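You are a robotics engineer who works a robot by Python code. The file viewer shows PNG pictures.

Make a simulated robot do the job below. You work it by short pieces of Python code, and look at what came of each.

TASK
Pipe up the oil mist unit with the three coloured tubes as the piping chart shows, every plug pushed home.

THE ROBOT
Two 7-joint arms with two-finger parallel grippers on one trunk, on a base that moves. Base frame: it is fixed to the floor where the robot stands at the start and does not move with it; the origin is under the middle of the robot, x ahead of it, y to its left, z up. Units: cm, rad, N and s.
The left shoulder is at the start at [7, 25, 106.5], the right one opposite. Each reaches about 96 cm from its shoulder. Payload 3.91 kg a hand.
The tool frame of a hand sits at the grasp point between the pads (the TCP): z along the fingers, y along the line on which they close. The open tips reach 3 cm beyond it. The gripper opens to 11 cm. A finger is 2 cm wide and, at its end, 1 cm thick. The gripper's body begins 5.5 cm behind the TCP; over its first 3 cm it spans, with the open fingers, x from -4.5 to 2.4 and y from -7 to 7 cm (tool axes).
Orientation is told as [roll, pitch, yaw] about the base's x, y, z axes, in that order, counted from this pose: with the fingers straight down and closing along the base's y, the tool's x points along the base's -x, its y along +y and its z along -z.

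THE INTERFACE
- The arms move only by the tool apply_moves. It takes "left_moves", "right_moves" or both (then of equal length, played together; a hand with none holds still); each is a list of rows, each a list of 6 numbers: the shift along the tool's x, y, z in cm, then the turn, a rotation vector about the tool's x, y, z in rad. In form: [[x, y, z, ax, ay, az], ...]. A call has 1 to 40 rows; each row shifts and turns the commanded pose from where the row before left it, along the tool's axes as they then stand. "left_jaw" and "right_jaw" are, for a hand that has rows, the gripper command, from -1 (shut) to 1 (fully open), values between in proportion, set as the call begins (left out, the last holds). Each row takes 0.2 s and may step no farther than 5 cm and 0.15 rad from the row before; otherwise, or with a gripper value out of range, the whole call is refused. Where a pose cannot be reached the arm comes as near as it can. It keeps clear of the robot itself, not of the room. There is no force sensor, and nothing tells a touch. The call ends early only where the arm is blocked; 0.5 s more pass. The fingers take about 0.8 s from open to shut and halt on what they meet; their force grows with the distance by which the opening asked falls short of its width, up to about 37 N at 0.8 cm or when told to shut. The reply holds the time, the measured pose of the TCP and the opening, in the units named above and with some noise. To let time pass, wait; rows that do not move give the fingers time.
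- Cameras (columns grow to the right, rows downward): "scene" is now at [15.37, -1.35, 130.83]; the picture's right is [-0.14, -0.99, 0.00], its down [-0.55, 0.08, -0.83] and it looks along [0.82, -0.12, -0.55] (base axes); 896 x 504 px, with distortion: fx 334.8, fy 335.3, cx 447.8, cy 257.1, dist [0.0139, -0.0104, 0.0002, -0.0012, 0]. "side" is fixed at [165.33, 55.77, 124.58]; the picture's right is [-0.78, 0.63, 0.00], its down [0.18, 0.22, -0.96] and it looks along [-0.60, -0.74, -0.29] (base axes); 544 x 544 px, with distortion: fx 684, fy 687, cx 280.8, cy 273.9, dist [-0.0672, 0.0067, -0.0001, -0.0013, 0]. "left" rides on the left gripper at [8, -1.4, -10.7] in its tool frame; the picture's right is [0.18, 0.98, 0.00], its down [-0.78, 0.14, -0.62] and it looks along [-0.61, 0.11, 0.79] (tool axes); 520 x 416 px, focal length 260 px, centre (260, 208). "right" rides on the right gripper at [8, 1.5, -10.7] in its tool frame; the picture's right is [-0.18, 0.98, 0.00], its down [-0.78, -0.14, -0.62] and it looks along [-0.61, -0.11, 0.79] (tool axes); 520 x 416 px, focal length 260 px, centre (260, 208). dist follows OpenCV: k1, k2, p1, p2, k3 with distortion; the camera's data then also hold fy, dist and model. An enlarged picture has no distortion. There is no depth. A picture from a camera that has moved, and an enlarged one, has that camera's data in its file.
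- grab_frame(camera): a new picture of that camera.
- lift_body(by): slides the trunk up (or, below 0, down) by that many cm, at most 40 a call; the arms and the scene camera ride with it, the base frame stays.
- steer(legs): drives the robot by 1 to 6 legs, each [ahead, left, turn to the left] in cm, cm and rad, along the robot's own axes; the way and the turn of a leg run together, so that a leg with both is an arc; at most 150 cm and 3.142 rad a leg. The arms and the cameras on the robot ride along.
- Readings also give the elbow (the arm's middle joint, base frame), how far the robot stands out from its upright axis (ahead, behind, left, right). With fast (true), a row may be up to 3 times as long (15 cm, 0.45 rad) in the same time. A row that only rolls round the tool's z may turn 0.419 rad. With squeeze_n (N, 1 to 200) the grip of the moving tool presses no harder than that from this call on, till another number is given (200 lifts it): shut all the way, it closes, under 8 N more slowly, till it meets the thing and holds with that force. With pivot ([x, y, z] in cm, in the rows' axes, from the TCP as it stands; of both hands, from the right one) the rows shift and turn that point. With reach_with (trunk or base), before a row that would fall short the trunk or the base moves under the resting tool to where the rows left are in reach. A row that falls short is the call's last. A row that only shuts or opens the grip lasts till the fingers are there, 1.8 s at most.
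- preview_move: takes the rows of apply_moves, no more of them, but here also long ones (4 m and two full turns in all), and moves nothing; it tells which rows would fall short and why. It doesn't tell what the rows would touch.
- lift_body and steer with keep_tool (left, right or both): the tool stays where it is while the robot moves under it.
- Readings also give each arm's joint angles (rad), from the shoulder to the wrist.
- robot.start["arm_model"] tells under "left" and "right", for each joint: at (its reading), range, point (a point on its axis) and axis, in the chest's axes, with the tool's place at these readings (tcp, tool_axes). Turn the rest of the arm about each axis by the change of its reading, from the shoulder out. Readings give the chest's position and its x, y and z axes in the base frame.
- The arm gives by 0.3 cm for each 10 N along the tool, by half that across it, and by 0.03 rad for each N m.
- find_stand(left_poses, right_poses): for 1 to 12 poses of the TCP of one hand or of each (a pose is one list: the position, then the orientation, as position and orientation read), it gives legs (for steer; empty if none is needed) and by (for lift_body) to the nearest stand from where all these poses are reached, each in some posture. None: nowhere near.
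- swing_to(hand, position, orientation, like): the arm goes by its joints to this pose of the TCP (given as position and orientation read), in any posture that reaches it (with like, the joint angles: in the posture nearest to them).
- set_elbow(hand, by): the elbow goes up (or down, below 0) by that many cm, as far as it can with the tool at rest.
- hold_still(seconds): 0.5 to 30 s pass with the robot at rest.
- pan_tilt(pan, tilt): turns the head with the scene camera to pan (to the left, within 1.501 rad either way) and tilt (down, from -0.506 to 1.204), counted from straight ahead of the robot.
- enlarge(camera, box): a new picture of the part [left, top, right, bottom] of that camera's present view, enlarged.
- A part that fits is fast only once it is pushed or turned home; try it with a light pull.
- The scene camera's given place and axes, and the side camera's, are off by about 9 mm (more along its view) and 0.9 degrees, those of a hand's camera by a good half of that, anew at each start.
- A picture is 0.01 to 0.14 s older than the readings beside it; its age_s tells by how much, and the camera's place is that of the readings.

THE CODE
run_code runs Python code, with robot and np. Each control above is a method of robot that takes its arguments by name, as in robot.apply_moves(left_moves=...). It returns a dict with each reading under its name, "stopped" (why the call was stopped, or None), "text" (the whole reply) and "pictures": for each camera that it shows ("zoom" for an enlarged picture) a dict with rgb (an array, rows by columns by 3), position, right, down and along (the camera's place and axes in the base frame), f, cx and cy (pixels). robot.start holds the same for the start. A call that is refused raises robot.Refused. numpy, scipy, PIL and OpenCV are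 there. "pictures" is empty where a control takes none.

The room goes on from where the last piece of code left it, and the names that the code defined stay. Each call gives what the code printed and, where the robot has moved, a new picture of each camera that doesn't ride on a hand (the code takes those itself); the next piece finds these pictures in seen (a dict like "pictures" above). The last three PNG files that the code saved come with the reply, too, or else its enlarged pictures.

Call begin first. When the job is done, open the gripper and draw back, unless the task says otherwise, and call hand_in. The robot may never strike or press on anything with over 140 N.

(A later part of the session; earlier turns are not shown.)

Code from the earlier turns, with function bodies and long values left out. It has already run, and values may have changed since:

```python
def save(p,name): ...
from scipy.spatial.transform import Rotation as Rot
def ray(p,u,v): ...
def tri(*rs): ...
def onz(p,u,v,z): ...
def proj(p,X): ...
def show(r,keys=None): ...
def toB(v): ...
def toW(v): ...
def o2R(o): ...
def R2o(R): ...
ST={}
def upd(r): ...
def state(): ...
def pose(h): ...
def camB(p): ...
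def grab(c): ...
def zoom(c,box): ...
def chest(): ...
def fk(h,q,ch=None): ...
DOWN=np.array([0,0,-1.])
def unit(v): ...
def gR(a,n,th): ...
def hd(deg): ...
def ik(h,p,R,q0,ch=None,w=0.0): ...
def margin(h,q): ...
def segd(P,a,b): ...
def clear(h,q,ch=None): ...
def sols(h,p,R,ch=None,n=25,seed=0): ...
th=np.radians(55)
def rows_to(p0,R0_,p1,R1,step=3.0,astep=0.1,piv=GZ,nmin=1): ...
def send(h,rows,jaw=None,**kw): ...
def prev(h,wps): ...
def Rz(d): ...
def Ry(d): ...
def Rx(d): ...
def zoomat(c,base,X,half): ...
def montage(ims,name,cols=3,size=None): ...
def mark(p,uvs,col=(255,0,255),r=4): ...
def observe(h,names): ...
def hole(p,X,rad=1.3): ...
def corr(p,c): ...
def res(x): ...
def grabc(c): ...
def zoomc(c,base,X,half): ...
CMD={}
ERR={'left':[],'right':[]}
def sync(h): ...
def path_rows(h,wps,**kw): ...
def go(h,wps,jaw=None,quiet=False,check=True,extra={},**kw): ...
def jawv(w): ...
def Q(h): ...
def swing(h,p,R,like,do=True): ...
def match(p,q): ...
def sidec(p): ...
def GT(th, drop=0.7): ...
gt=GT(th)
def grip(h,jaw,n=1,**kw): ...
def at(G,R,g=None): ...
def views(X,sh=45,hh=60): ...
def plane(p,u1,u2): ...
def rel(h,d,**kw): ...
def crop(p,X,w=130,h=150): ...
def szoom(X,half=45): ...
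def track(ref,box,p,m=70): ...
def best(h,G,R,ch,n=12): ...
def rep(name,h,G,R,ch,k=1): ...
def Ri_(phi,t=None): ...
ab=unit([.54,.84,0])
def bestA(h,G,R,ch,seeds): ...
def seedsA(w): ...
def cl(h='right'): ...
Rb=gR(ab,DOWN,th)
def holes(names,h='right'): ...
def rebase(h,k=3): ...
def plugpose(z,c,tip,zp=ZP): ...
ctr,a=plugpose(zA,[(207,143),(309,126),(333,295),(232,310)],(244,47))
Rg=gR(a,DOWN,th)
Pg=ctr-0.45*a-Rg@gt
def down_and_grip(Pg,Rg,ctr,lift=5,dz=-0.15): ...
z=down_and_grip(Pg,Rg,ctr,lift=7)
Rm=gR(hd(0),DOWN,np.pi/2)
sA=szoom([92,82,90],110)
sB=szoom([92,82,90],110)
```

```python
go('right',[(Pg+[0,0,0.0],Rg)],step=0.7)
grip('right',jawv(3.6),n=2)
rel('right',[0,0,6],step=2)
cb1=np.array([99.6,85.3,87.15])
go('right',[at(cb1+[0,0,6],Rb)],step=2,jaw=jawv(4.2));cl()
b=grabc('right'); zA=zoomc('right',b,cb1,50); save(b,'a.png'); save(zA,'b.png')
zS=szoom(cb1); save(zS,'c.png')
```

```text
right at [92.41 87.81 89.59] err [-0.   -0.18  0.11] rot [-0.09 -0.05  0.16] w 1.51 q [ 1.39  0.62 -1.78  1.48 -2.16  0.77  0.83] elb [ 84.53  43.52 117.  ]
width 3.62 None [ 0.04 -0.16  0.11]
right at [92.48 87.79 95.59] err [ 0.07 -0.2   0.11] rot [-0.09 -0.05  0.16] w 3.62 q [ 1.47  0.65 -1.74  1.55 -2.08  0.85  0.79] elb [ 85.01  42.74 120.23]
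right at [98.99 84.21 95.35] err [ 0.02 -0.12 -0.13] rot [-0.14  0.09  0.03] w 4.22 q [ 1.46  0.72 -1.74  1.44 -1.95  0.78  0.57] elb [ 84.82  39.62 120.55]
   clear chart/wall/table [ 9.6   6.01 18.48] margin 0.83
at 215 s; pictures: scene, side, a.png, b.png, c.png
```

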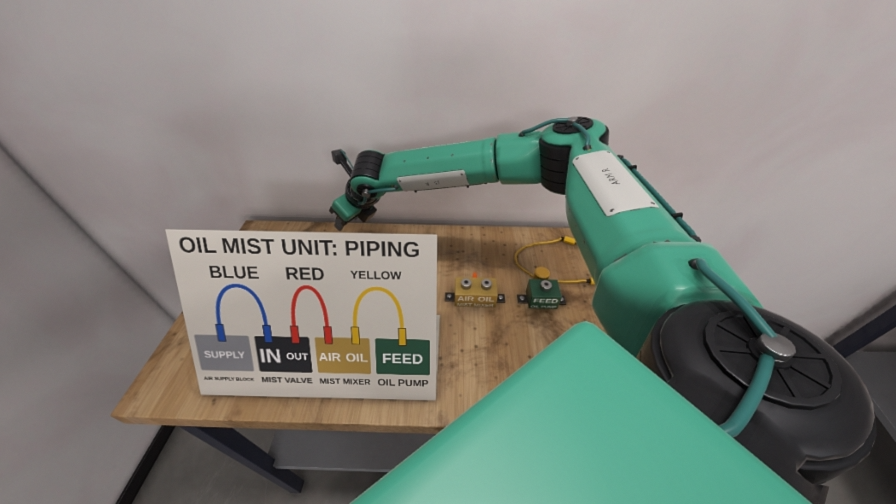

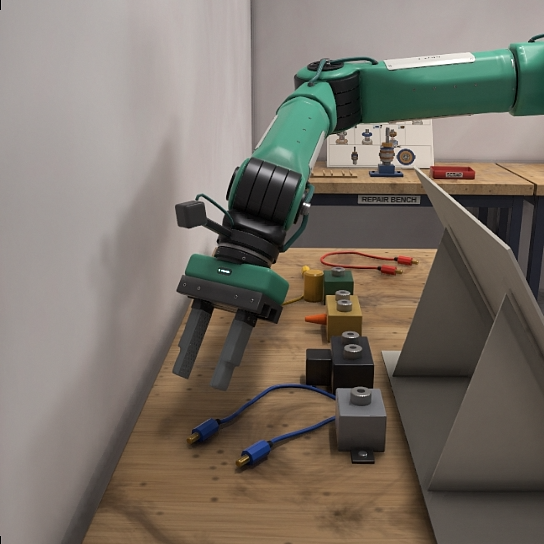

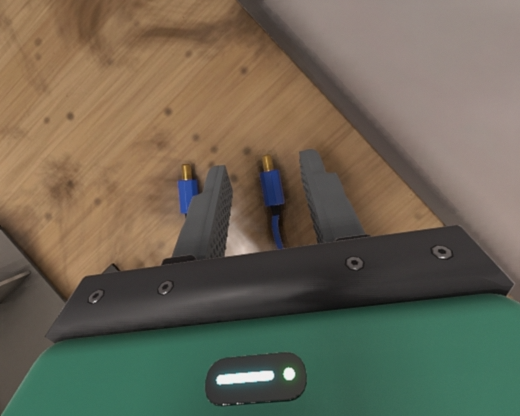

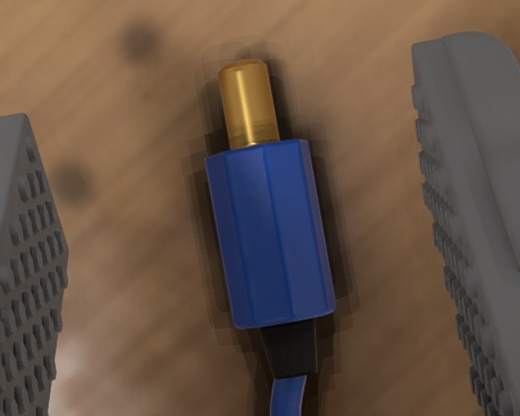

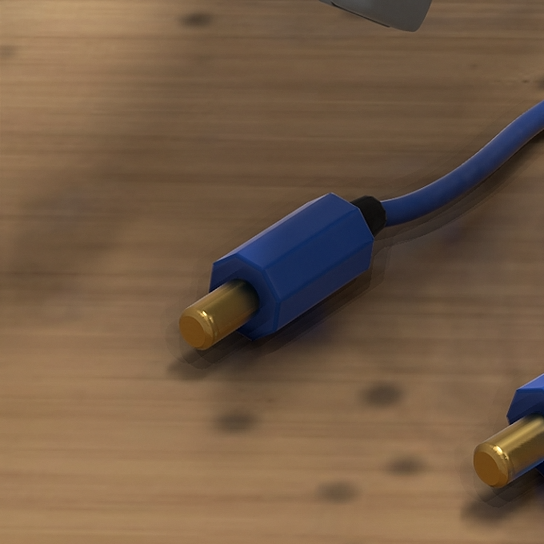

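```python
ctr,a=plugpose(zA,[(206,159),(308,140),(336,311),(235,327)],(243,60))
Rg=gR(a,DOWN,th); Pg=ctr-0.4*a-Rg@gt
go('right',[(Pg+[0,0,1.3],Rg)],jaw=jawv(3.6),step=1.5)
z=down_and_grip(Pg,Rg,ctr,lift=8); save(z,'a.png')
sA=szoom([93,82,91],110)
go('right',[at([97,85,97],gR(ab,DOWN,np.radians(80))),at([93,85,98],Rm)],step=1.2,astep=0.07);cl()
sB=szoom([93,82,91],110)
montage([sA['rgb'],sB['rgb']],'b.png')
```

```text
ctr [99.49 84.86 87.15] dir [0.53 0.85 0.  ] [0.52 0.85 0.  ] len 2.73 wid 1.65 1.63
right at [98.69 83.58 90.66] err [ 0.02  0.04 -0.12] rot [0.03 0.15 0.13] w 3.6 q [ 1.41  0.71 -1.77  1.41 -1.98  0.69  0.58] elb [ 84.97  40.13 118.72]
right at [98.57 83.63 89.4 ] err [-0.1   0.09  0.07] rot [0.03 0.15 0.13] w 3.6 q [ 1.39  0.7  -1.77  1.39 -2.    0.68  0.58] elb [ 84.66  40.1  117.72]
width 1.59 None [-0.14  0.11  0.09]
width 1.5 None [ 0.01  0.1  -0.11]
right at [98.76 83.54 97.43] err [ 0.1   0.   -0.05] rot [-0.34 -0.12  0.12] w 1.5 q [ 1.51  0.75 -1.75  1.48 -1.92  0.8   0.55] elb [ 84.95  38.69 121.35]
right at [ 93.51  84.88 100.43] err [ 0.12 -0.12 -0.14] rot [ 0.17 -0.   -0.01] w 1.5 q [ 1.6   0.49 -1.75  1.19 -1.48  1.42  1.37] elb [ 84.01  49.11 125.11]
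   clear chart/wall/table [10.58  4.82 26.8 ] margin 0.59
at 227 s; pictures: scene, side, a.png, b.png
```

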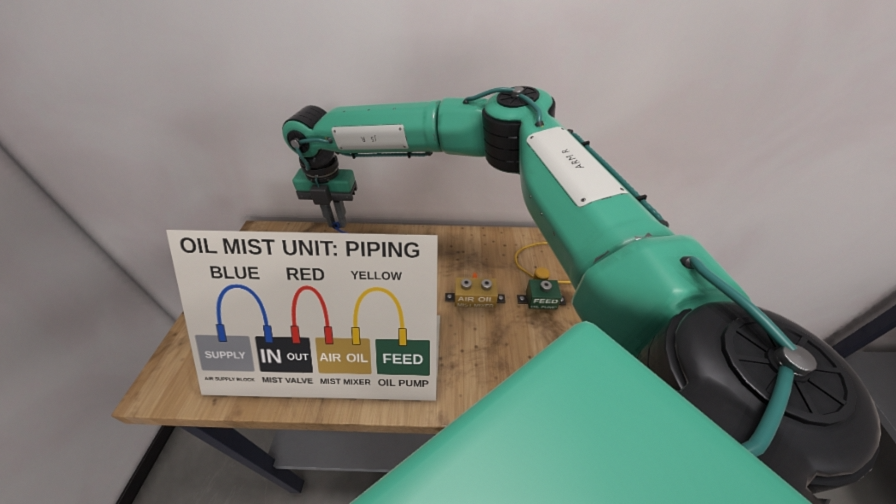

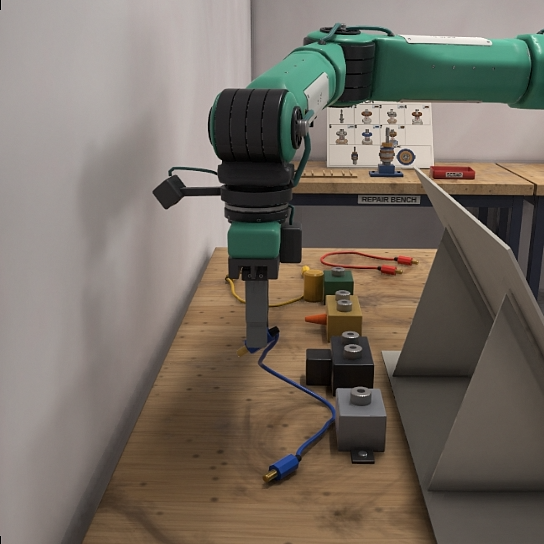

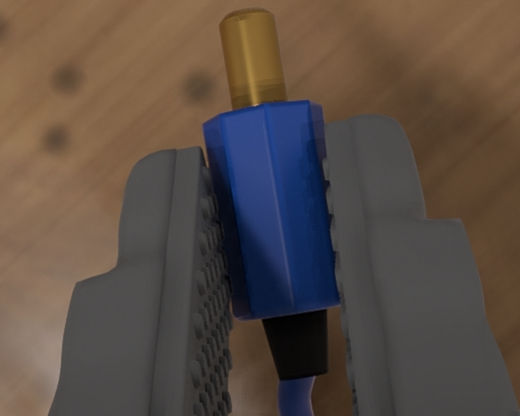

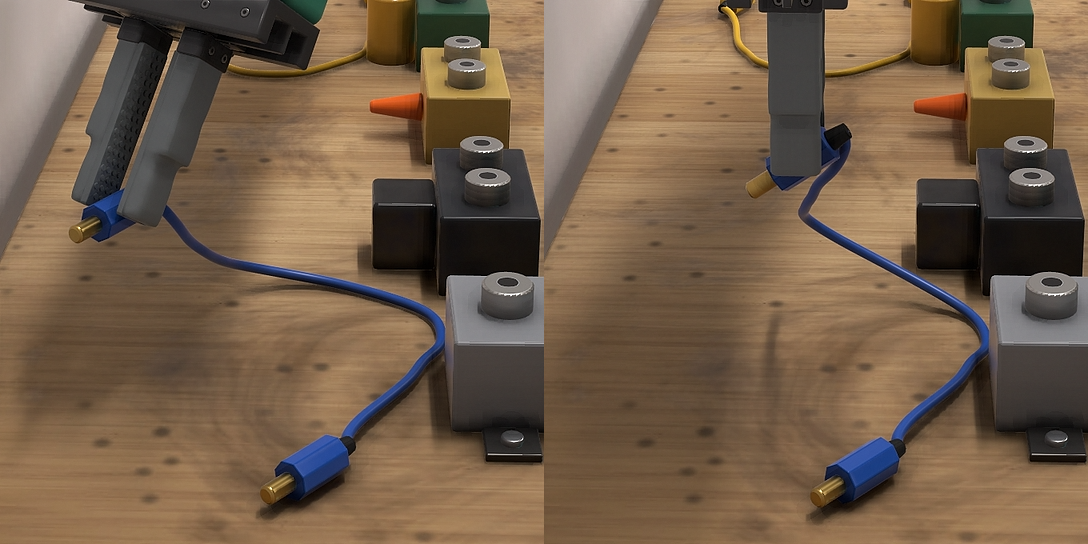

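```python
go('right',[at([93,84,106],Rm),at([94,80,114],Ri_(95)),at([95,76,121],Ri_(95))],step=1.0,astep=0.06);cl()
robot.hold_still(seconds=2)
```

```text
right at [ 95.31  73.56 122.  ] err [ 0.1  -0.12 -0.16] rot [0.11 0.11 0.05] w 1.5 q [ 1.65  1.12 -1.45  1.66 -1.06  0.9   2.58] elb [ 82.    24.43 125.88]
   clear chart/wall/table [17.48  6.25 32.75] margin 0.42
at 240 s; pictures: scene, side
```

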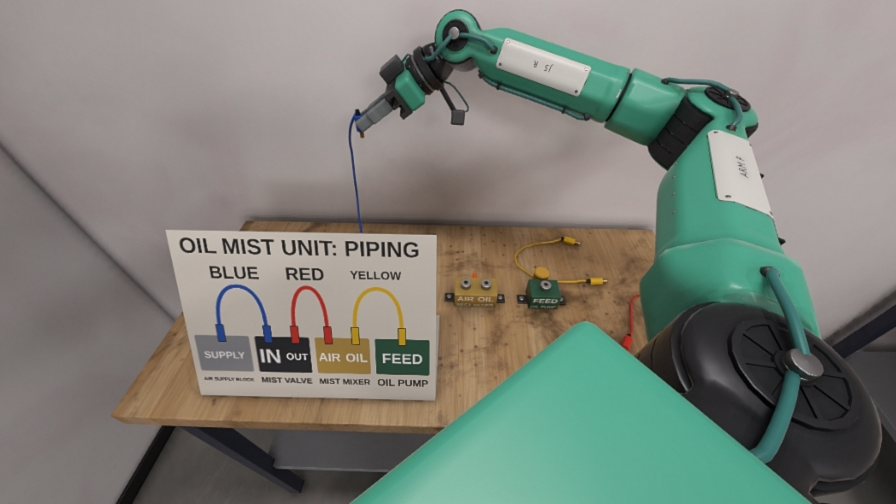

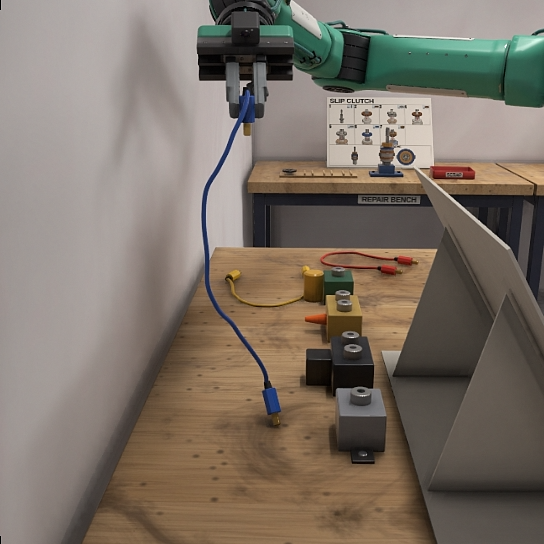

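```python
go('right',[at([96.5,68,124],Ri_(95))],step=0.6);cl()
robot.hold_still(seconds=2)
sA=sidec(zoom('side',[150,250,400,500]))
go('right',[at([96.5,72,121],Ri_(95)),at([96,82,116],Ri_(95))],step=0.7);cl()
sB=sidec(zoom('side',[150,250,400,500]))
montage([sA['rgb'],sB['rgb']],'a.png')
```

```text
right at [ 96.8   65.37 124.9 ] err [ 0.1  -0.3  -0.26] rot [0.11 0.11 0.05] w 1.5 q [ 1.67  1.26 -1.4   1.66 -0.97  1.03  2.48] elb [ 79.26  19.21 126.27]
   clear chart/wall/table [20.57  4.66 32.84] margin 0.52
right at [ 96.3   79.43 117.07] err [ 0.09 -0.24 -0.09] rot [0.11 0.11 0.05] w 1.5 q [ 1.57  0.99 -1.46  1.56 -1.1   0.81  2.56] elb [ 83.85  29.25 124.1 ]
   clear chart/wall/table [15.85  5.25 30.69] margin 0.44
at 253 s; pictures: scene, side, a.png
```

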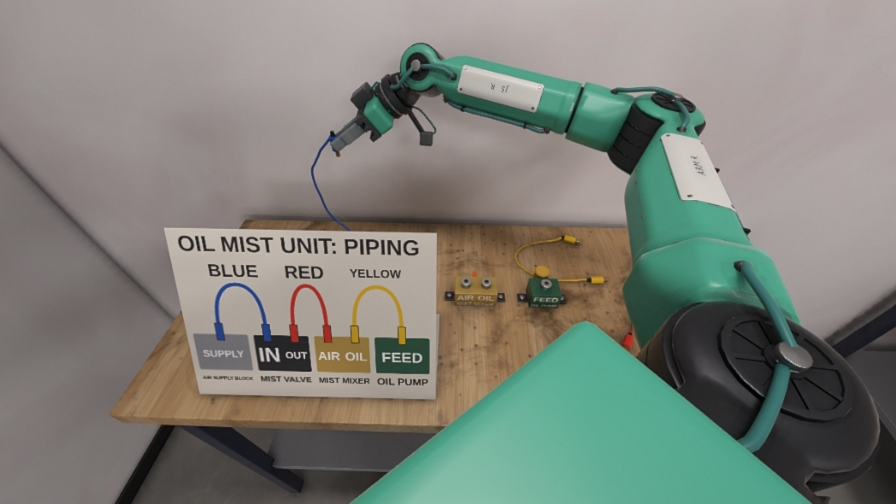

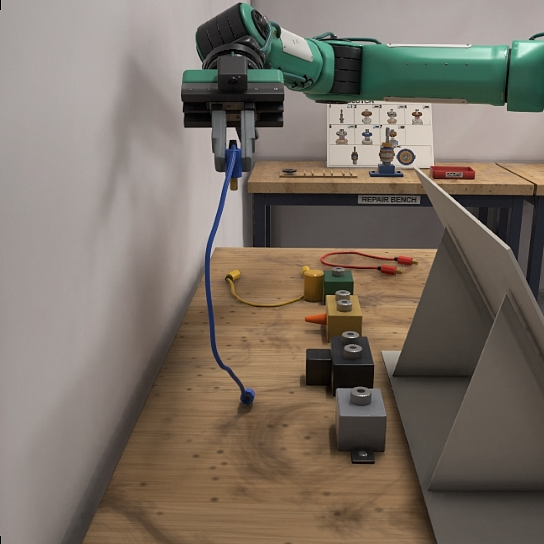

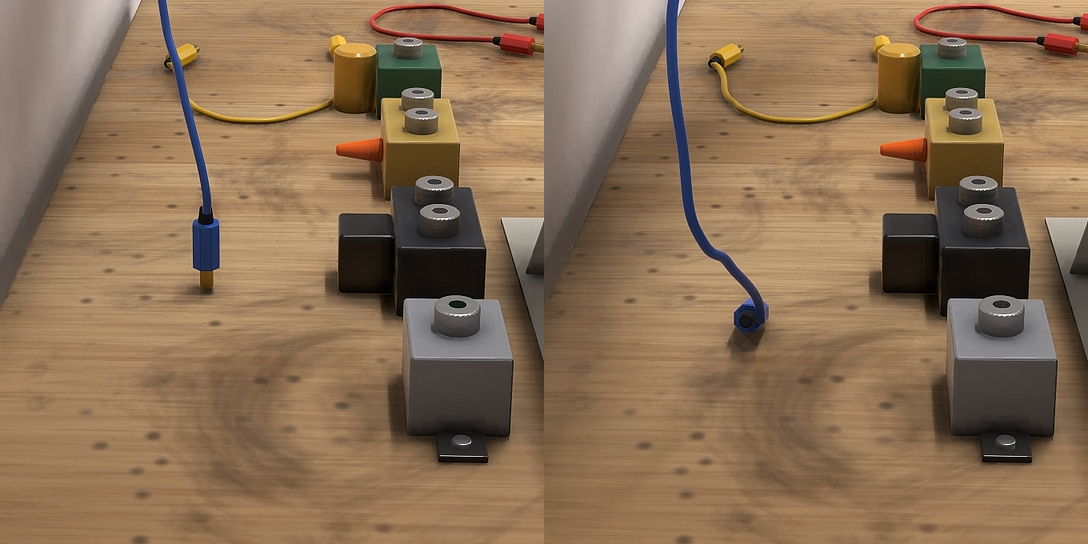

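```python
go('right',[at([93,86,107],Ri_(100)),at([89,86,101],Ri_(112))],step=0.8,astep=0.05);cl()
sA=sidec(zoom('side',[170,270,420,520]))
go('right',[at([85,85,98.5],Ri_(122))],step=0.8,astep=0.05);cl()
sB=sidec(zoom('side',[170,270,420,520]))
montage([sA['rgb'],sB['rgb']],'a.png');save(grabc('right'),'b.png')
```

```text
right at [ 89.7   83.75 102.04] err [-0.17 -0.09 -0.12] rot [ 0.07  0.31 -0.5 ] w 1.5 q [ 1.29  0.85 -1.42  1.5  -0.99  0.79  2.16] elb [ 84.06  33.7  116.12]
   clear chart/wall/table [ 9.74  7.25 20.23] margin 0.84
right at [85.98 82.84 99.64] err [-0.25 -0.18 -0.02] rot [ 0.16  0.41 -0.13] w 1.5 q [ 1.25  0.85 -1.43  1.51 -0.92  0.88  1.99] elb [ 83.53  34.02 115.25]
   clear chart/wall/table [ 8.34  8.44 17.9 ] margin 1.00
at 259 s; pictures: scene, side, a.png, b.png
```

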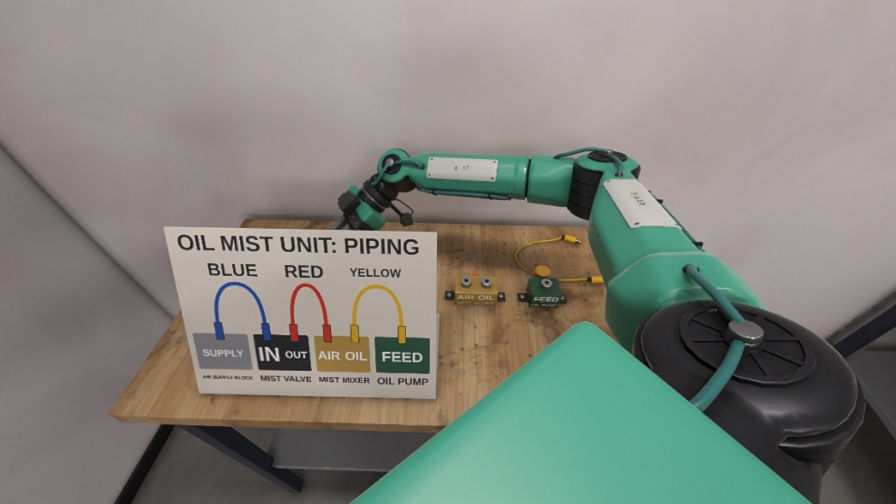

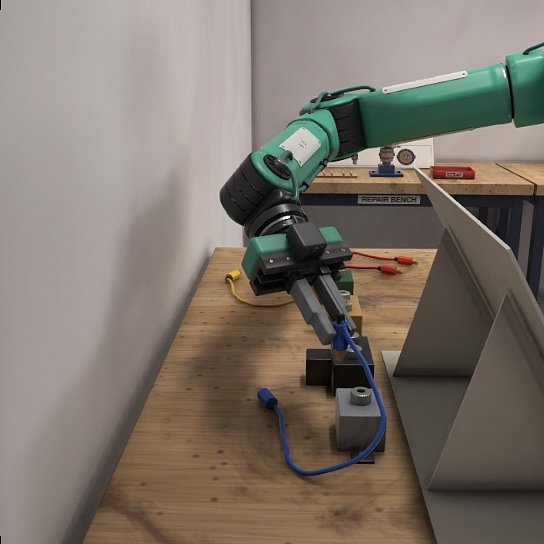

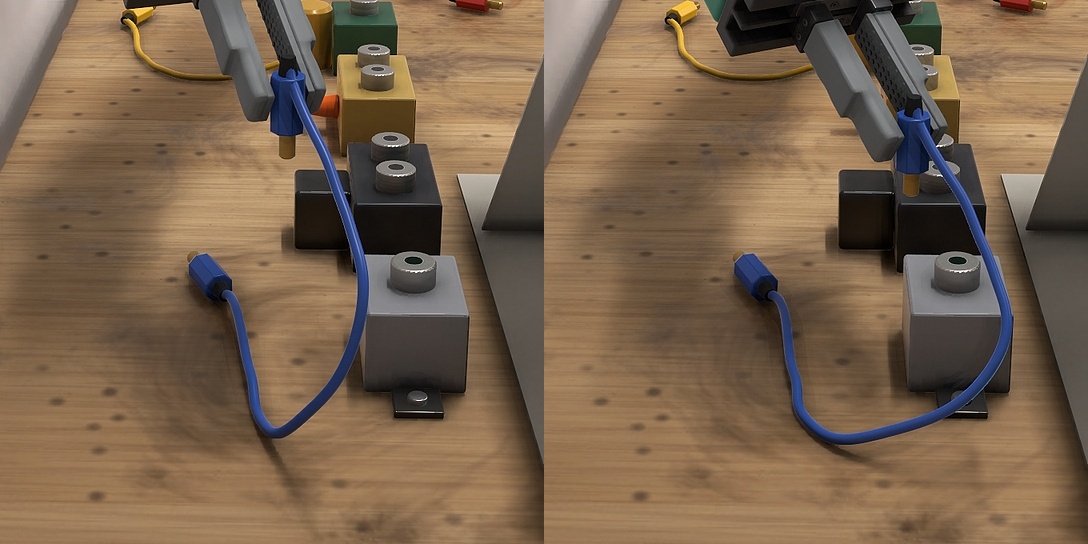

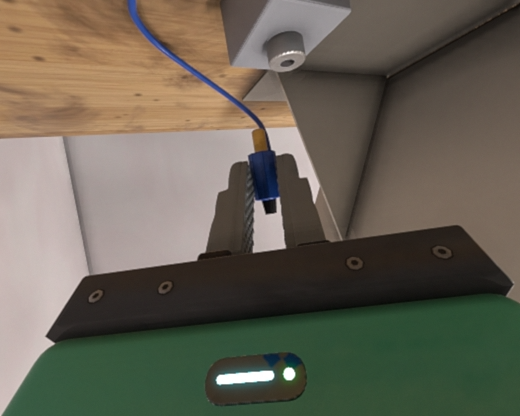

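```python
RI=Ri_(133)
go('right',[at([82.55,84.2,95.6],RI)],step=0.8,astep=0.05);cl()
s1,z1=views([82.55,84.2,93.0],hh=55)
save(s1,'b.png');save(z1,'c.png')
```

```text
right at [83.86 82.36 96.81] err [-0.28 -0.14  0.05] rot [ 0.34  0.31 -0.17] w 1.5 q [ 1.2   0.8  -1.41  1.45 -0.87  1.02  1.8 ] elb [ 83.56  35.69 113.39]
   clear chart/wall/table [ 7.24  8.28 14.79] margin 0.99
at 261 s; pictures: scene, side, b.png, c.png
```

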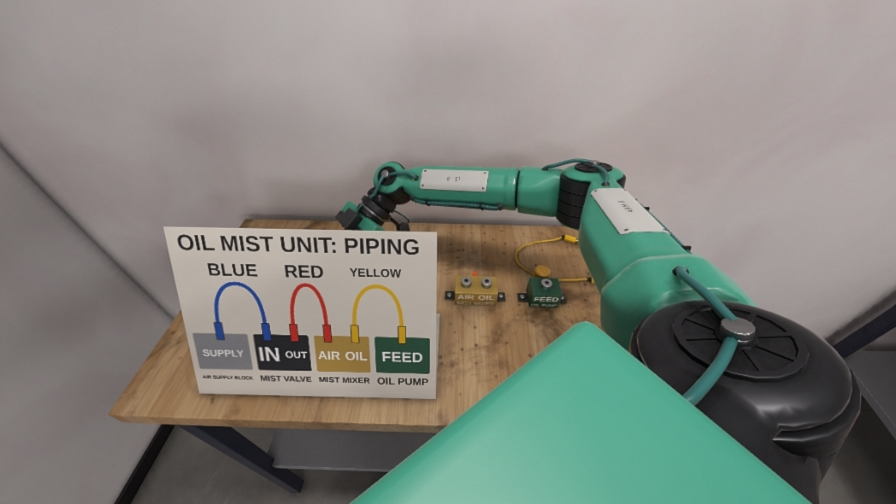

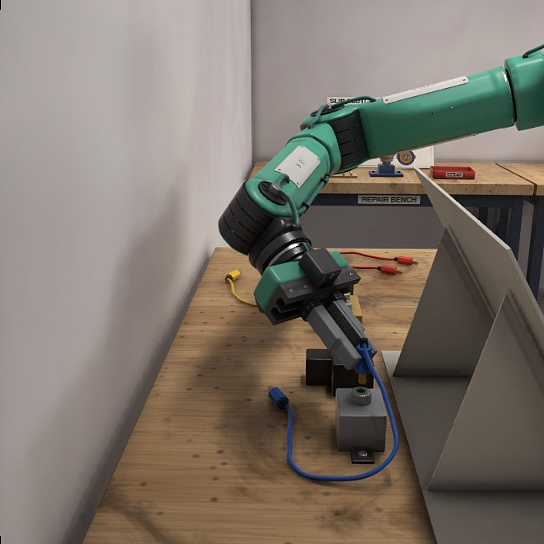

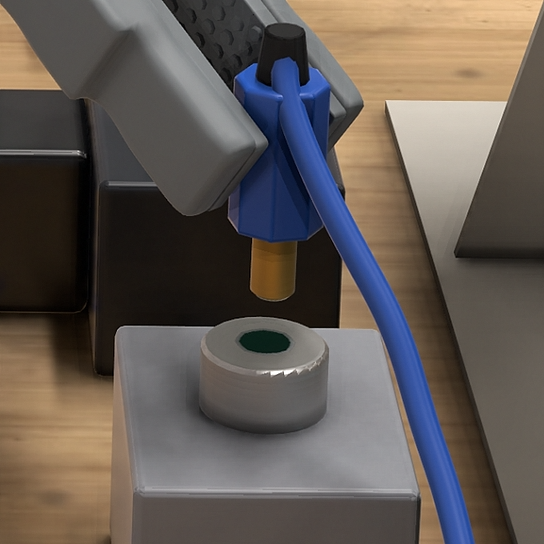

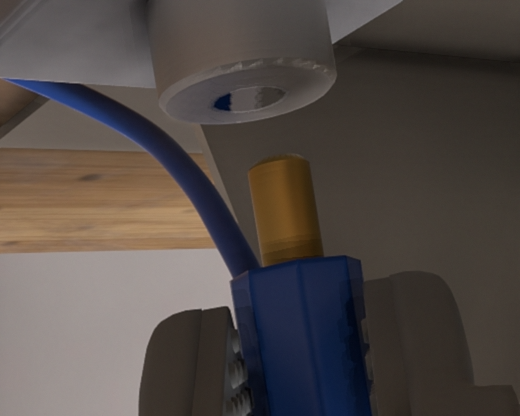

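```python
def offset(s,z,ts,tz,hs,hz):
    T,e1=tri(ray(s,*ts),ray(z,*tz)); H,e2=tri(ray(s,*hs),ray(z,*hz)); P,R=pose('right')
    print('tip',T,e1[0].round(2),'hole',H,e2[0].round(2),'d',H-T,'tip in tool',R.T@(T-P)); return T,H
T,H=offset(s1,z1,(272.5,292),(279,160),(264,341),(249,99))
n1=plane(s1,(282,80),(272.5,292)); n2=plane(z1,(279,160),(310,400)); ax=unit(np.cross(n1,n2)); print('axis',ax*100)
d=H-T; rel('right',[d[0],d[1],d[2]+0.35],step=0.4)
s1,z1=views([82.55,84.2,92.4],hh=45)
save(s1,'b.png');save(z1,'c.png')
```

```text
tip [82.43 83.91 92.47] 0.04 hole [82.57 84.16 91.64] 0.04 d [ 0.14  0.25 -0.84] tip in tool [ 2.37 -0.01  4.2 ]
axis [-0.26  3.61 99.93]
right at [84.18 82.59 96.16] err [-0.1  -0.16 -0.11] rot [ 0.38  0.27 -0.26] w 1.5 q [ 1.19  0.79 -1.41  1.43 -0.87  1.02  1.78] elb [ 83.13  36.01 113.02]
at 262 s; pictures: scene, side, b.png, c.png
```

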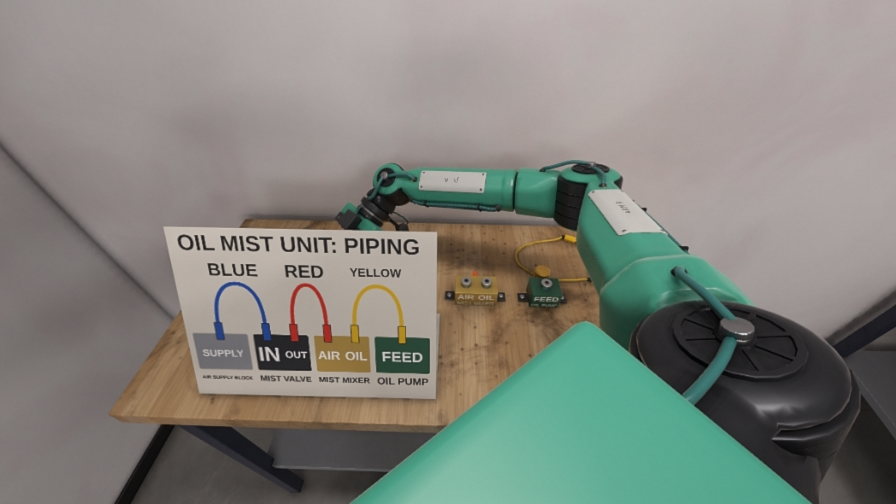

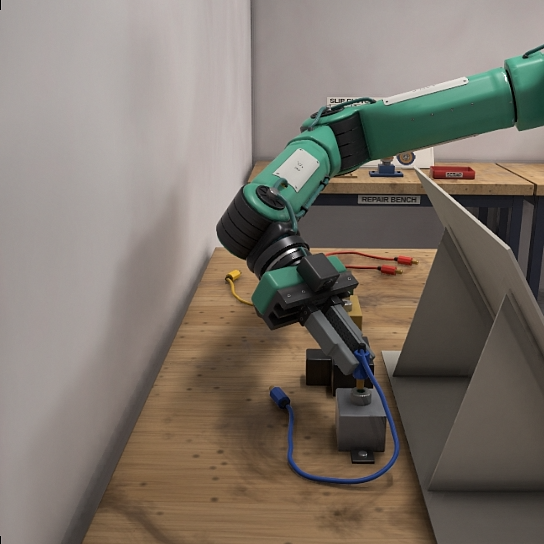

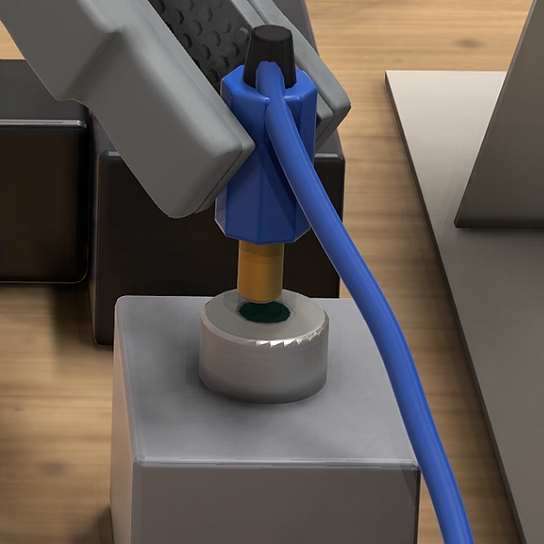

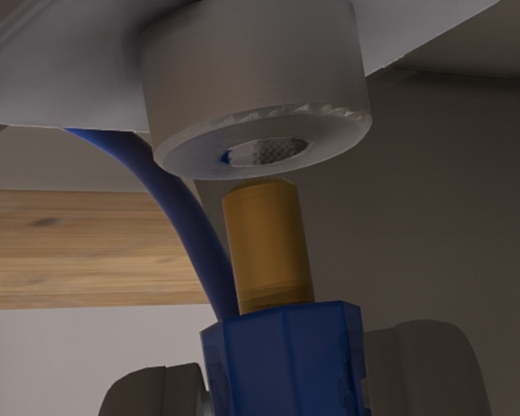

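```python
T,H=offset(s1,z1,(260,295),(259.5,185),(264,311.5),(263.5,152))
def turn_about(h,X,rv,d=(0,0,0),**kw):
    p,R=CMD[h]; dR=Rot.from_rotvec(rv).as_matrix(); return go(h,[(X+dR@(p-X)+np.array(d),dR@R)],**kw)
d=H-T
turn_about('right',T,[0.017,0,0],[d[0],d[1],-0.2],step=0.3,nmin=2)
s1,z1=views([82.55,84.2,92.4],hh=45)
save(s1,'b.png');save(z1,'c.png')
```

```text
tip [82.61 84.25 92.06] 0.12 hole [82.52 84.22 91.72] 0.13 d [-0.09 -0.03 -0.33] tip in tool [2.09 0.03 4.21]
right at [84.   82.61 95.85] err [-0.19 -0.04 -0.19] rot [ 0.09  0.38 -0.19] w 1.5 q [ 1.18  0.79 -1.41  1.43 -0.86  1.01  1.77] elb [ 83.45  35.99 112.71]
at 262 s; pictures: scene, side, b.png, c.png
```

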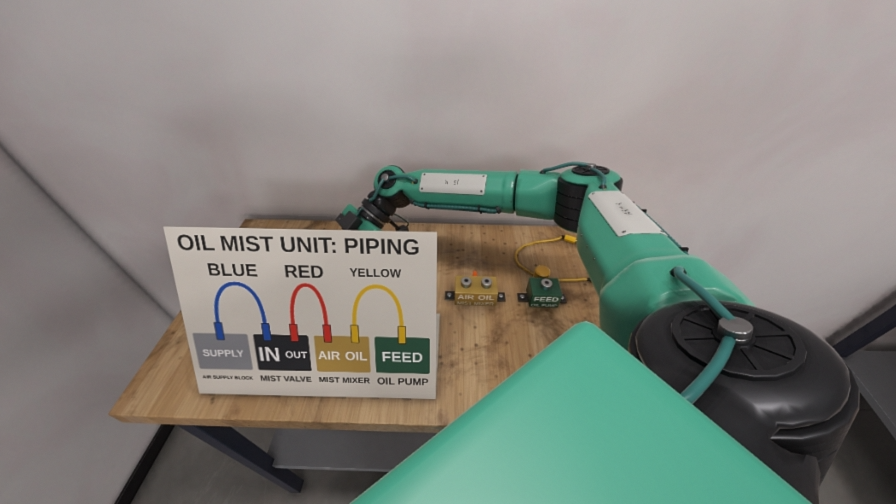

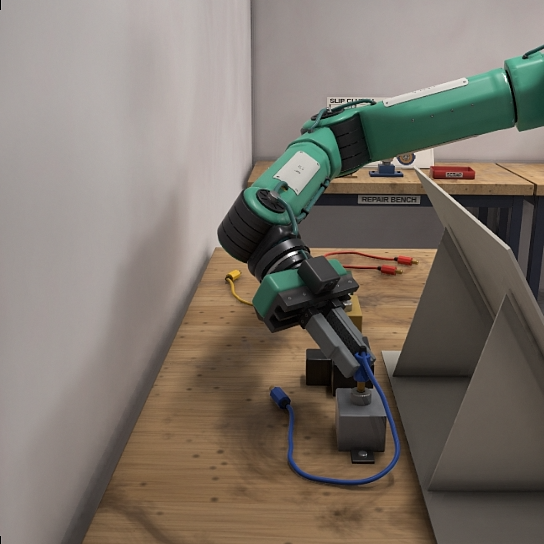

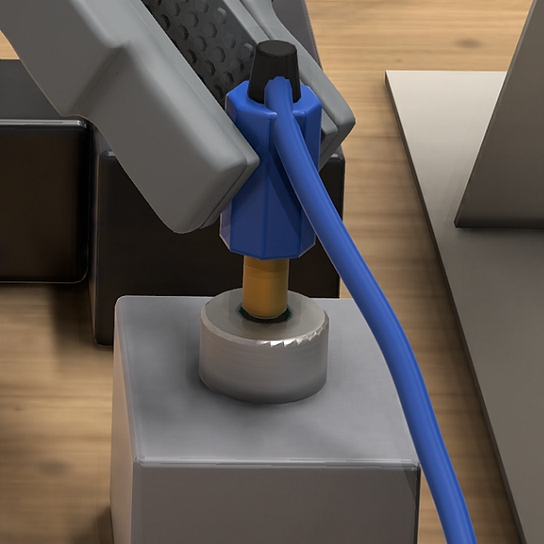

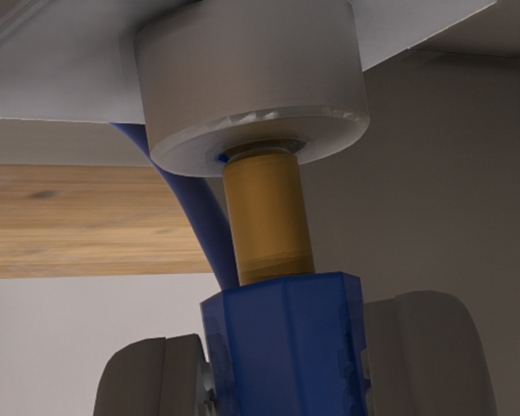

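```python
def push(X,box,steps,ref=None,z0=0):
    X=np.array(X,float); ref=ref if ref is not None else szoom(X); ims=[];hs=[]
    sc=proj(ref,X+[0,0,-1])-proj(ref,X); sx=proj(ref,X+[1,0,0])-proj(ref,X); zc=z0
    for dz in steps:
        rel('right',[0,0,-dz],step=0.2,quiet=True); zc+=dz
        s=szoom(X); t=track(ref,box,s,m=110); dd=np.linalg.solve(np.column_stack([sx,sc]),t[:2])
        print('cmd %.2f  seen down %.2f  x %.2f  (%.2f)'%(zc,dd[1],dd[0],t[2]),'read',ERR['right'][-1][:3],np.degrees(ERR['right'][-1][3:]),ST['right_width']); ims.append(crop(s,X+[0,0,.6],w=100,h=170))
    b=grabc('right'); z=zoomc('right',b,X+[0,0,0.5],50)
    montage(ims,'a.png',cols=6); save(z,'b.png'); return ref,zc
Xs=[82.55,84.2,92.4]
ref,zc=push(Xs,(222,170,285,258),[0.4,0.4,0.4,0.3,0.25])
```

```text
cmd 0.40  seen down 0.23  x -0.01  (0.99) read [-0.23 -0.06  0.05] [ 0.09  0.38 -0.19] 1.5
cmd 0.80  seen down 0.46  x -0.01  (0.97) read [-0.23 -0.15  0.29] [ 0.02  0.45 -0.05] 1.5
cmd 1.20  seen down 0.78  x -0.02  (0.76) read [-0.15 -0.12  0.22] [ 0.26  0.45 -0.12] 1.5
cmd 1.50  seen down 0.89  x -0.02  (0.75) read [-0.04 -0.07  0.4 ] [ 0.43  0.61 -0.12] 1.5
cmd 1.75  seen down 1.03  x -0.05  (0.77) read [-0.11 -0.21  0.54] [0.4  0.63 0.05] 1.5
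at 267 s; pictures: scene, side, a.png, b.png
```

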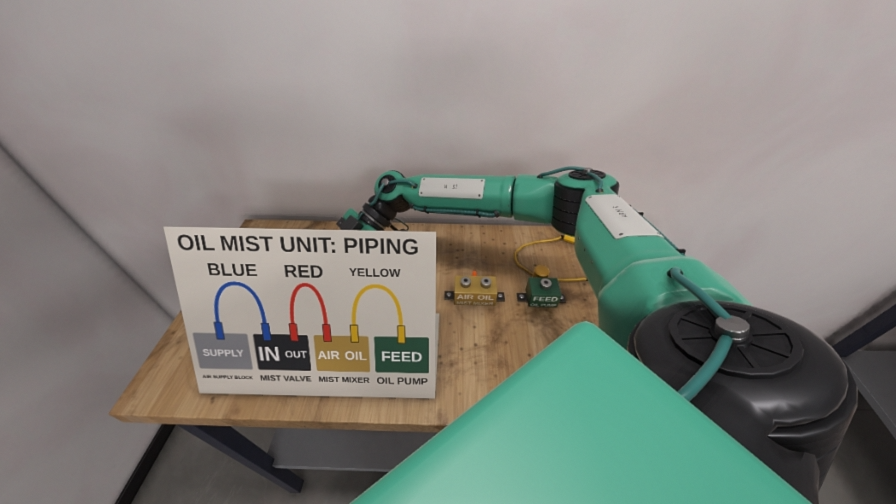

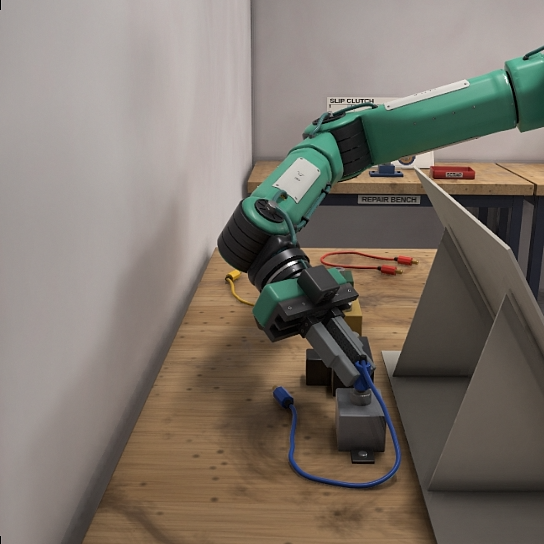

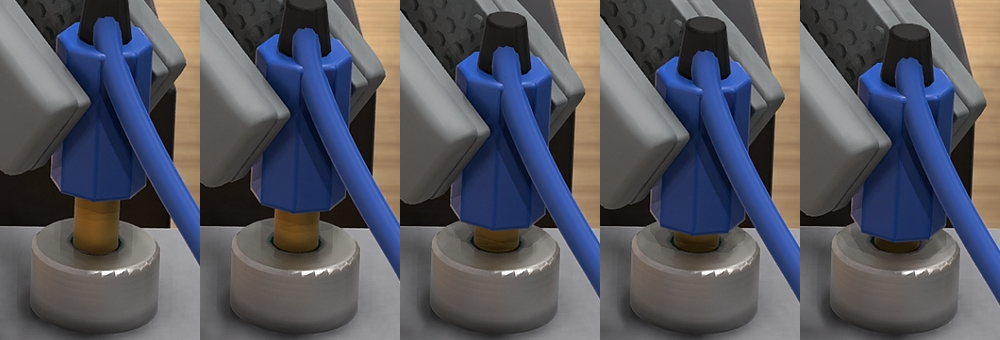

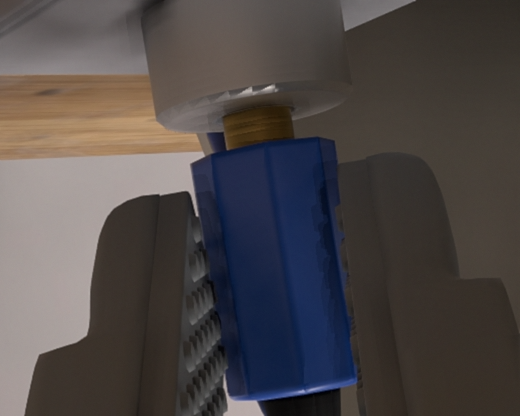

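```python
rel('right',0.1*hd(133),step=0.2,quiet=True)
ref,zc=push(Xs,(222,170,285,258),[0.2,0.2,0.2],ref,zc)
```

```text
cmd 1.95  seen down 1.35  x -0.12  (0.73) read [-0.1  -0.12  0.37] [ 0.51  0.69 -0.23] 1.5
cmd 2.15  seen down 1.38  x -0.11  (0.73) read [-0.1  -0.13  0.52] [ 0.65  0.79 -0.05] 1.5
cmd 2.35  seen down 1.39  x -0.12  (0.72) read [-0.2  -0.15  0.7 ] [0.69 0.83 0.07] 1.5
at 269 s; pictures: scene, side, a.png, b.png
```

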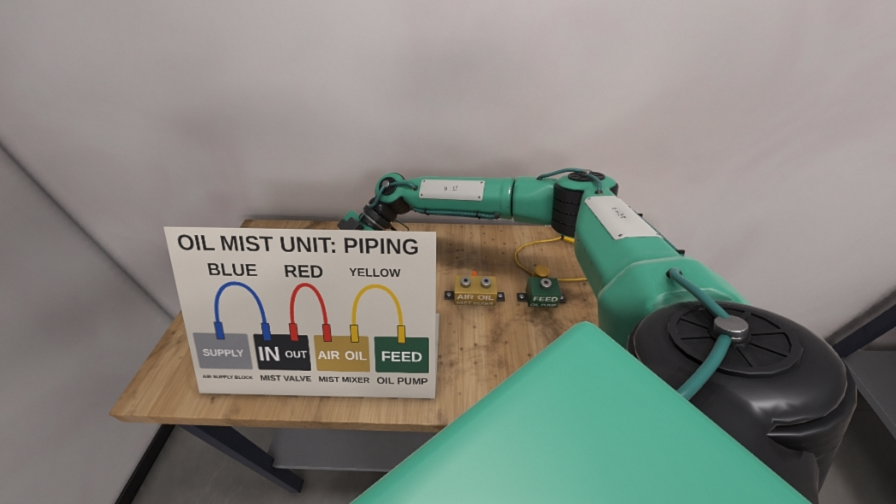

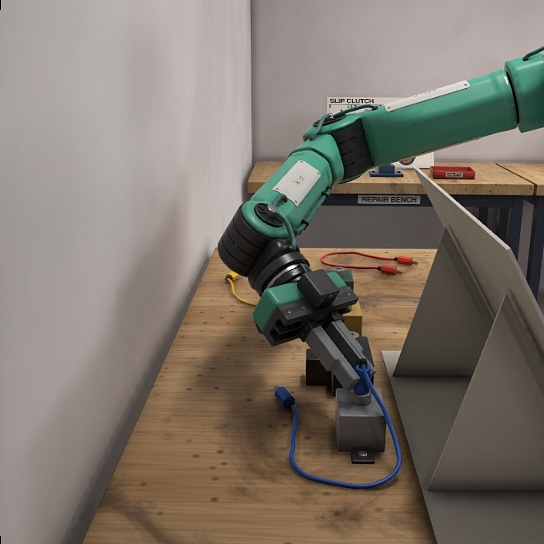

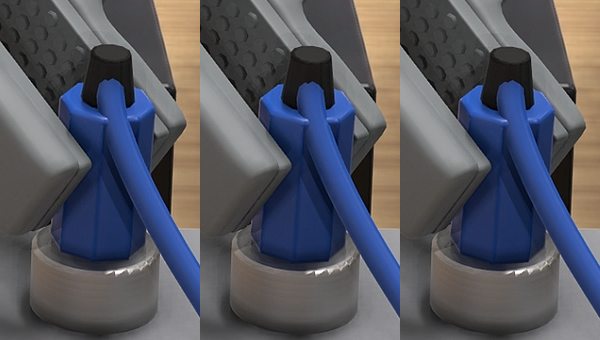

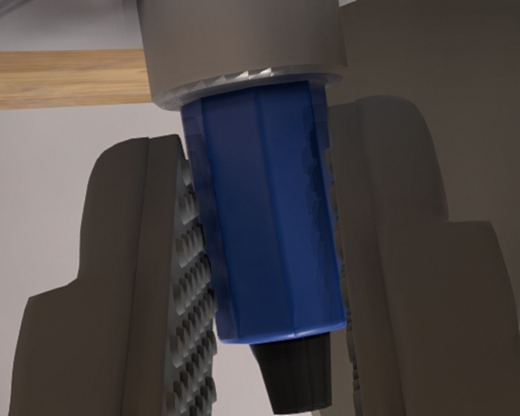

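```python
rel('right',-0.1*hd(133),step=0.2,quiet=True)
ref,zc=push(Xs,(222,170,285,258),[-0.5,-0.35,-0.3,0.3,0.3],ref,zc)
```

```text
cmd 1.85  seen down 1.39  x -0.12  (0.72) read [-0.28 -0.08  0.2 ] [ 0.62  0.66 -0.14] 1.5
cmd 1.50  seen down 1.39  x -0.12  (0.72) read [-0.28 -0.08 -0.14] [ 0.28  0.51 -0.3 ] 1.5
cmd 1.20  seen down 1.40  x -0.11  (0.71) read [-0.29 -0.06 -0.41] [-0.1   0.33 -0.17] 1.5
cmd 1.50  seen down 1.41  x -0.12  (0.71) read [-0.3  -0.05 -0.11] [-0.14  0.29 -0.22] 1.5
cmd 1.80  seen down 1.40  x -0.11  (0.72) read [-0.28 -0.06  0.18] [-0.01  0.32 -0.15] 1.5
at 273 s; pictures: scene, side, a.png, b.png
```

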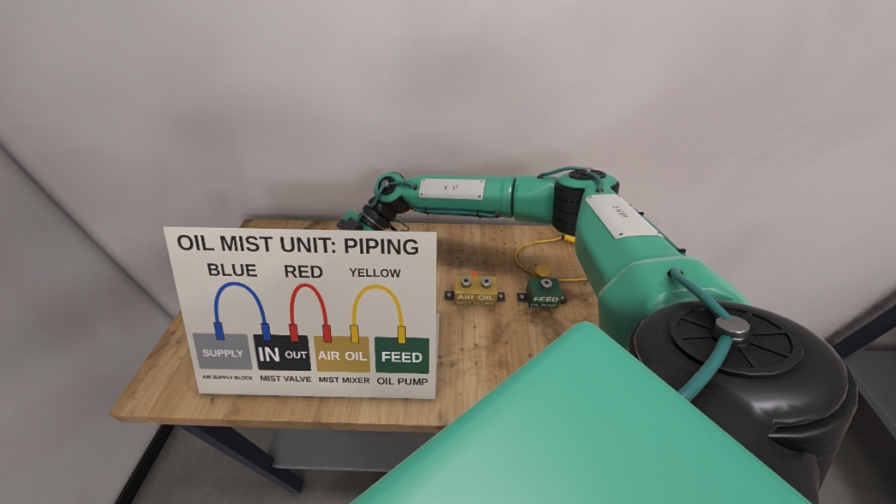

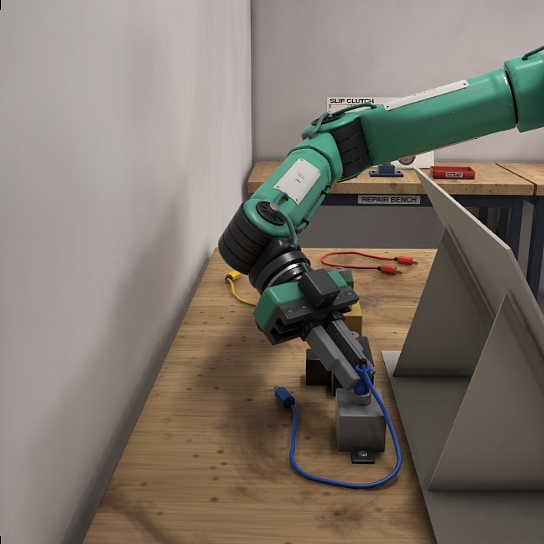

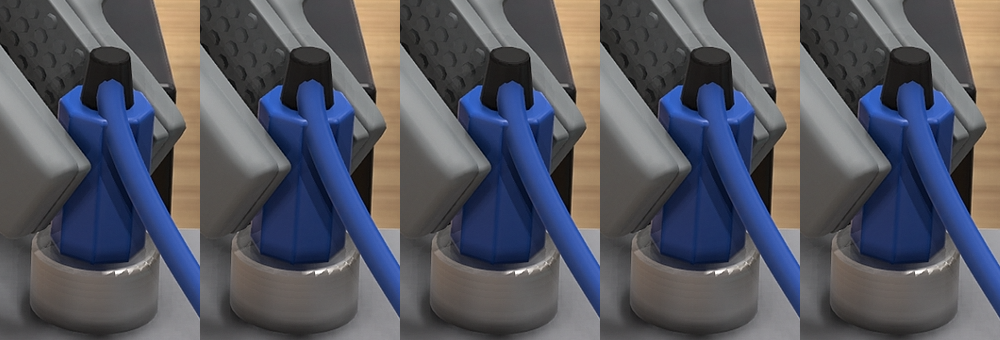

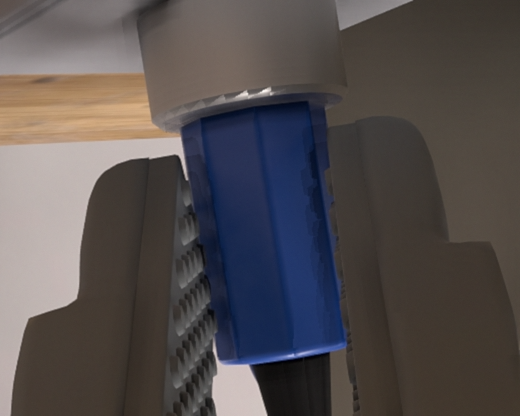

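```python
def release(h='right',w=3.0,back=6,up=3):
    grip(h,jawv(w),n=2)
    p,R=CMD[h]; go(h,[(p-back*R[:,2],R),(p-back*R[:,2]+[0,0,up],R)],step=1.5)
rel('right',[0,0,0.3],step=0.2)
release()
sA=szoom([88,81,90],90); save(sA,'a.png'); save(grabc('right'),'b.png')
```

```text
right at [83.9  82.59 94.43] err [-0.29 -0.06 -0.11] rot [ 0.07  0.4  -0.15] w 1.5 q [ 1.16  0.78 -1.41  1.41 -0.87  1.01  1.75] elb [ 83.35  36.35 111.94]
width 3.01 None [-0.13  0.12 -0.06]
right at [ 87.44  79.08 100.86] err [-0.1   0.08 -0.06] rot [ 0.39  0.31 -0.29] w 3.01 q [ 1.24  0.87 -1.36  1.43 -0.83  1.12  1.77] elb [ 83.61  33.19 114.93]
at 276 s; pictures: scene, side, a.png, b.png
```

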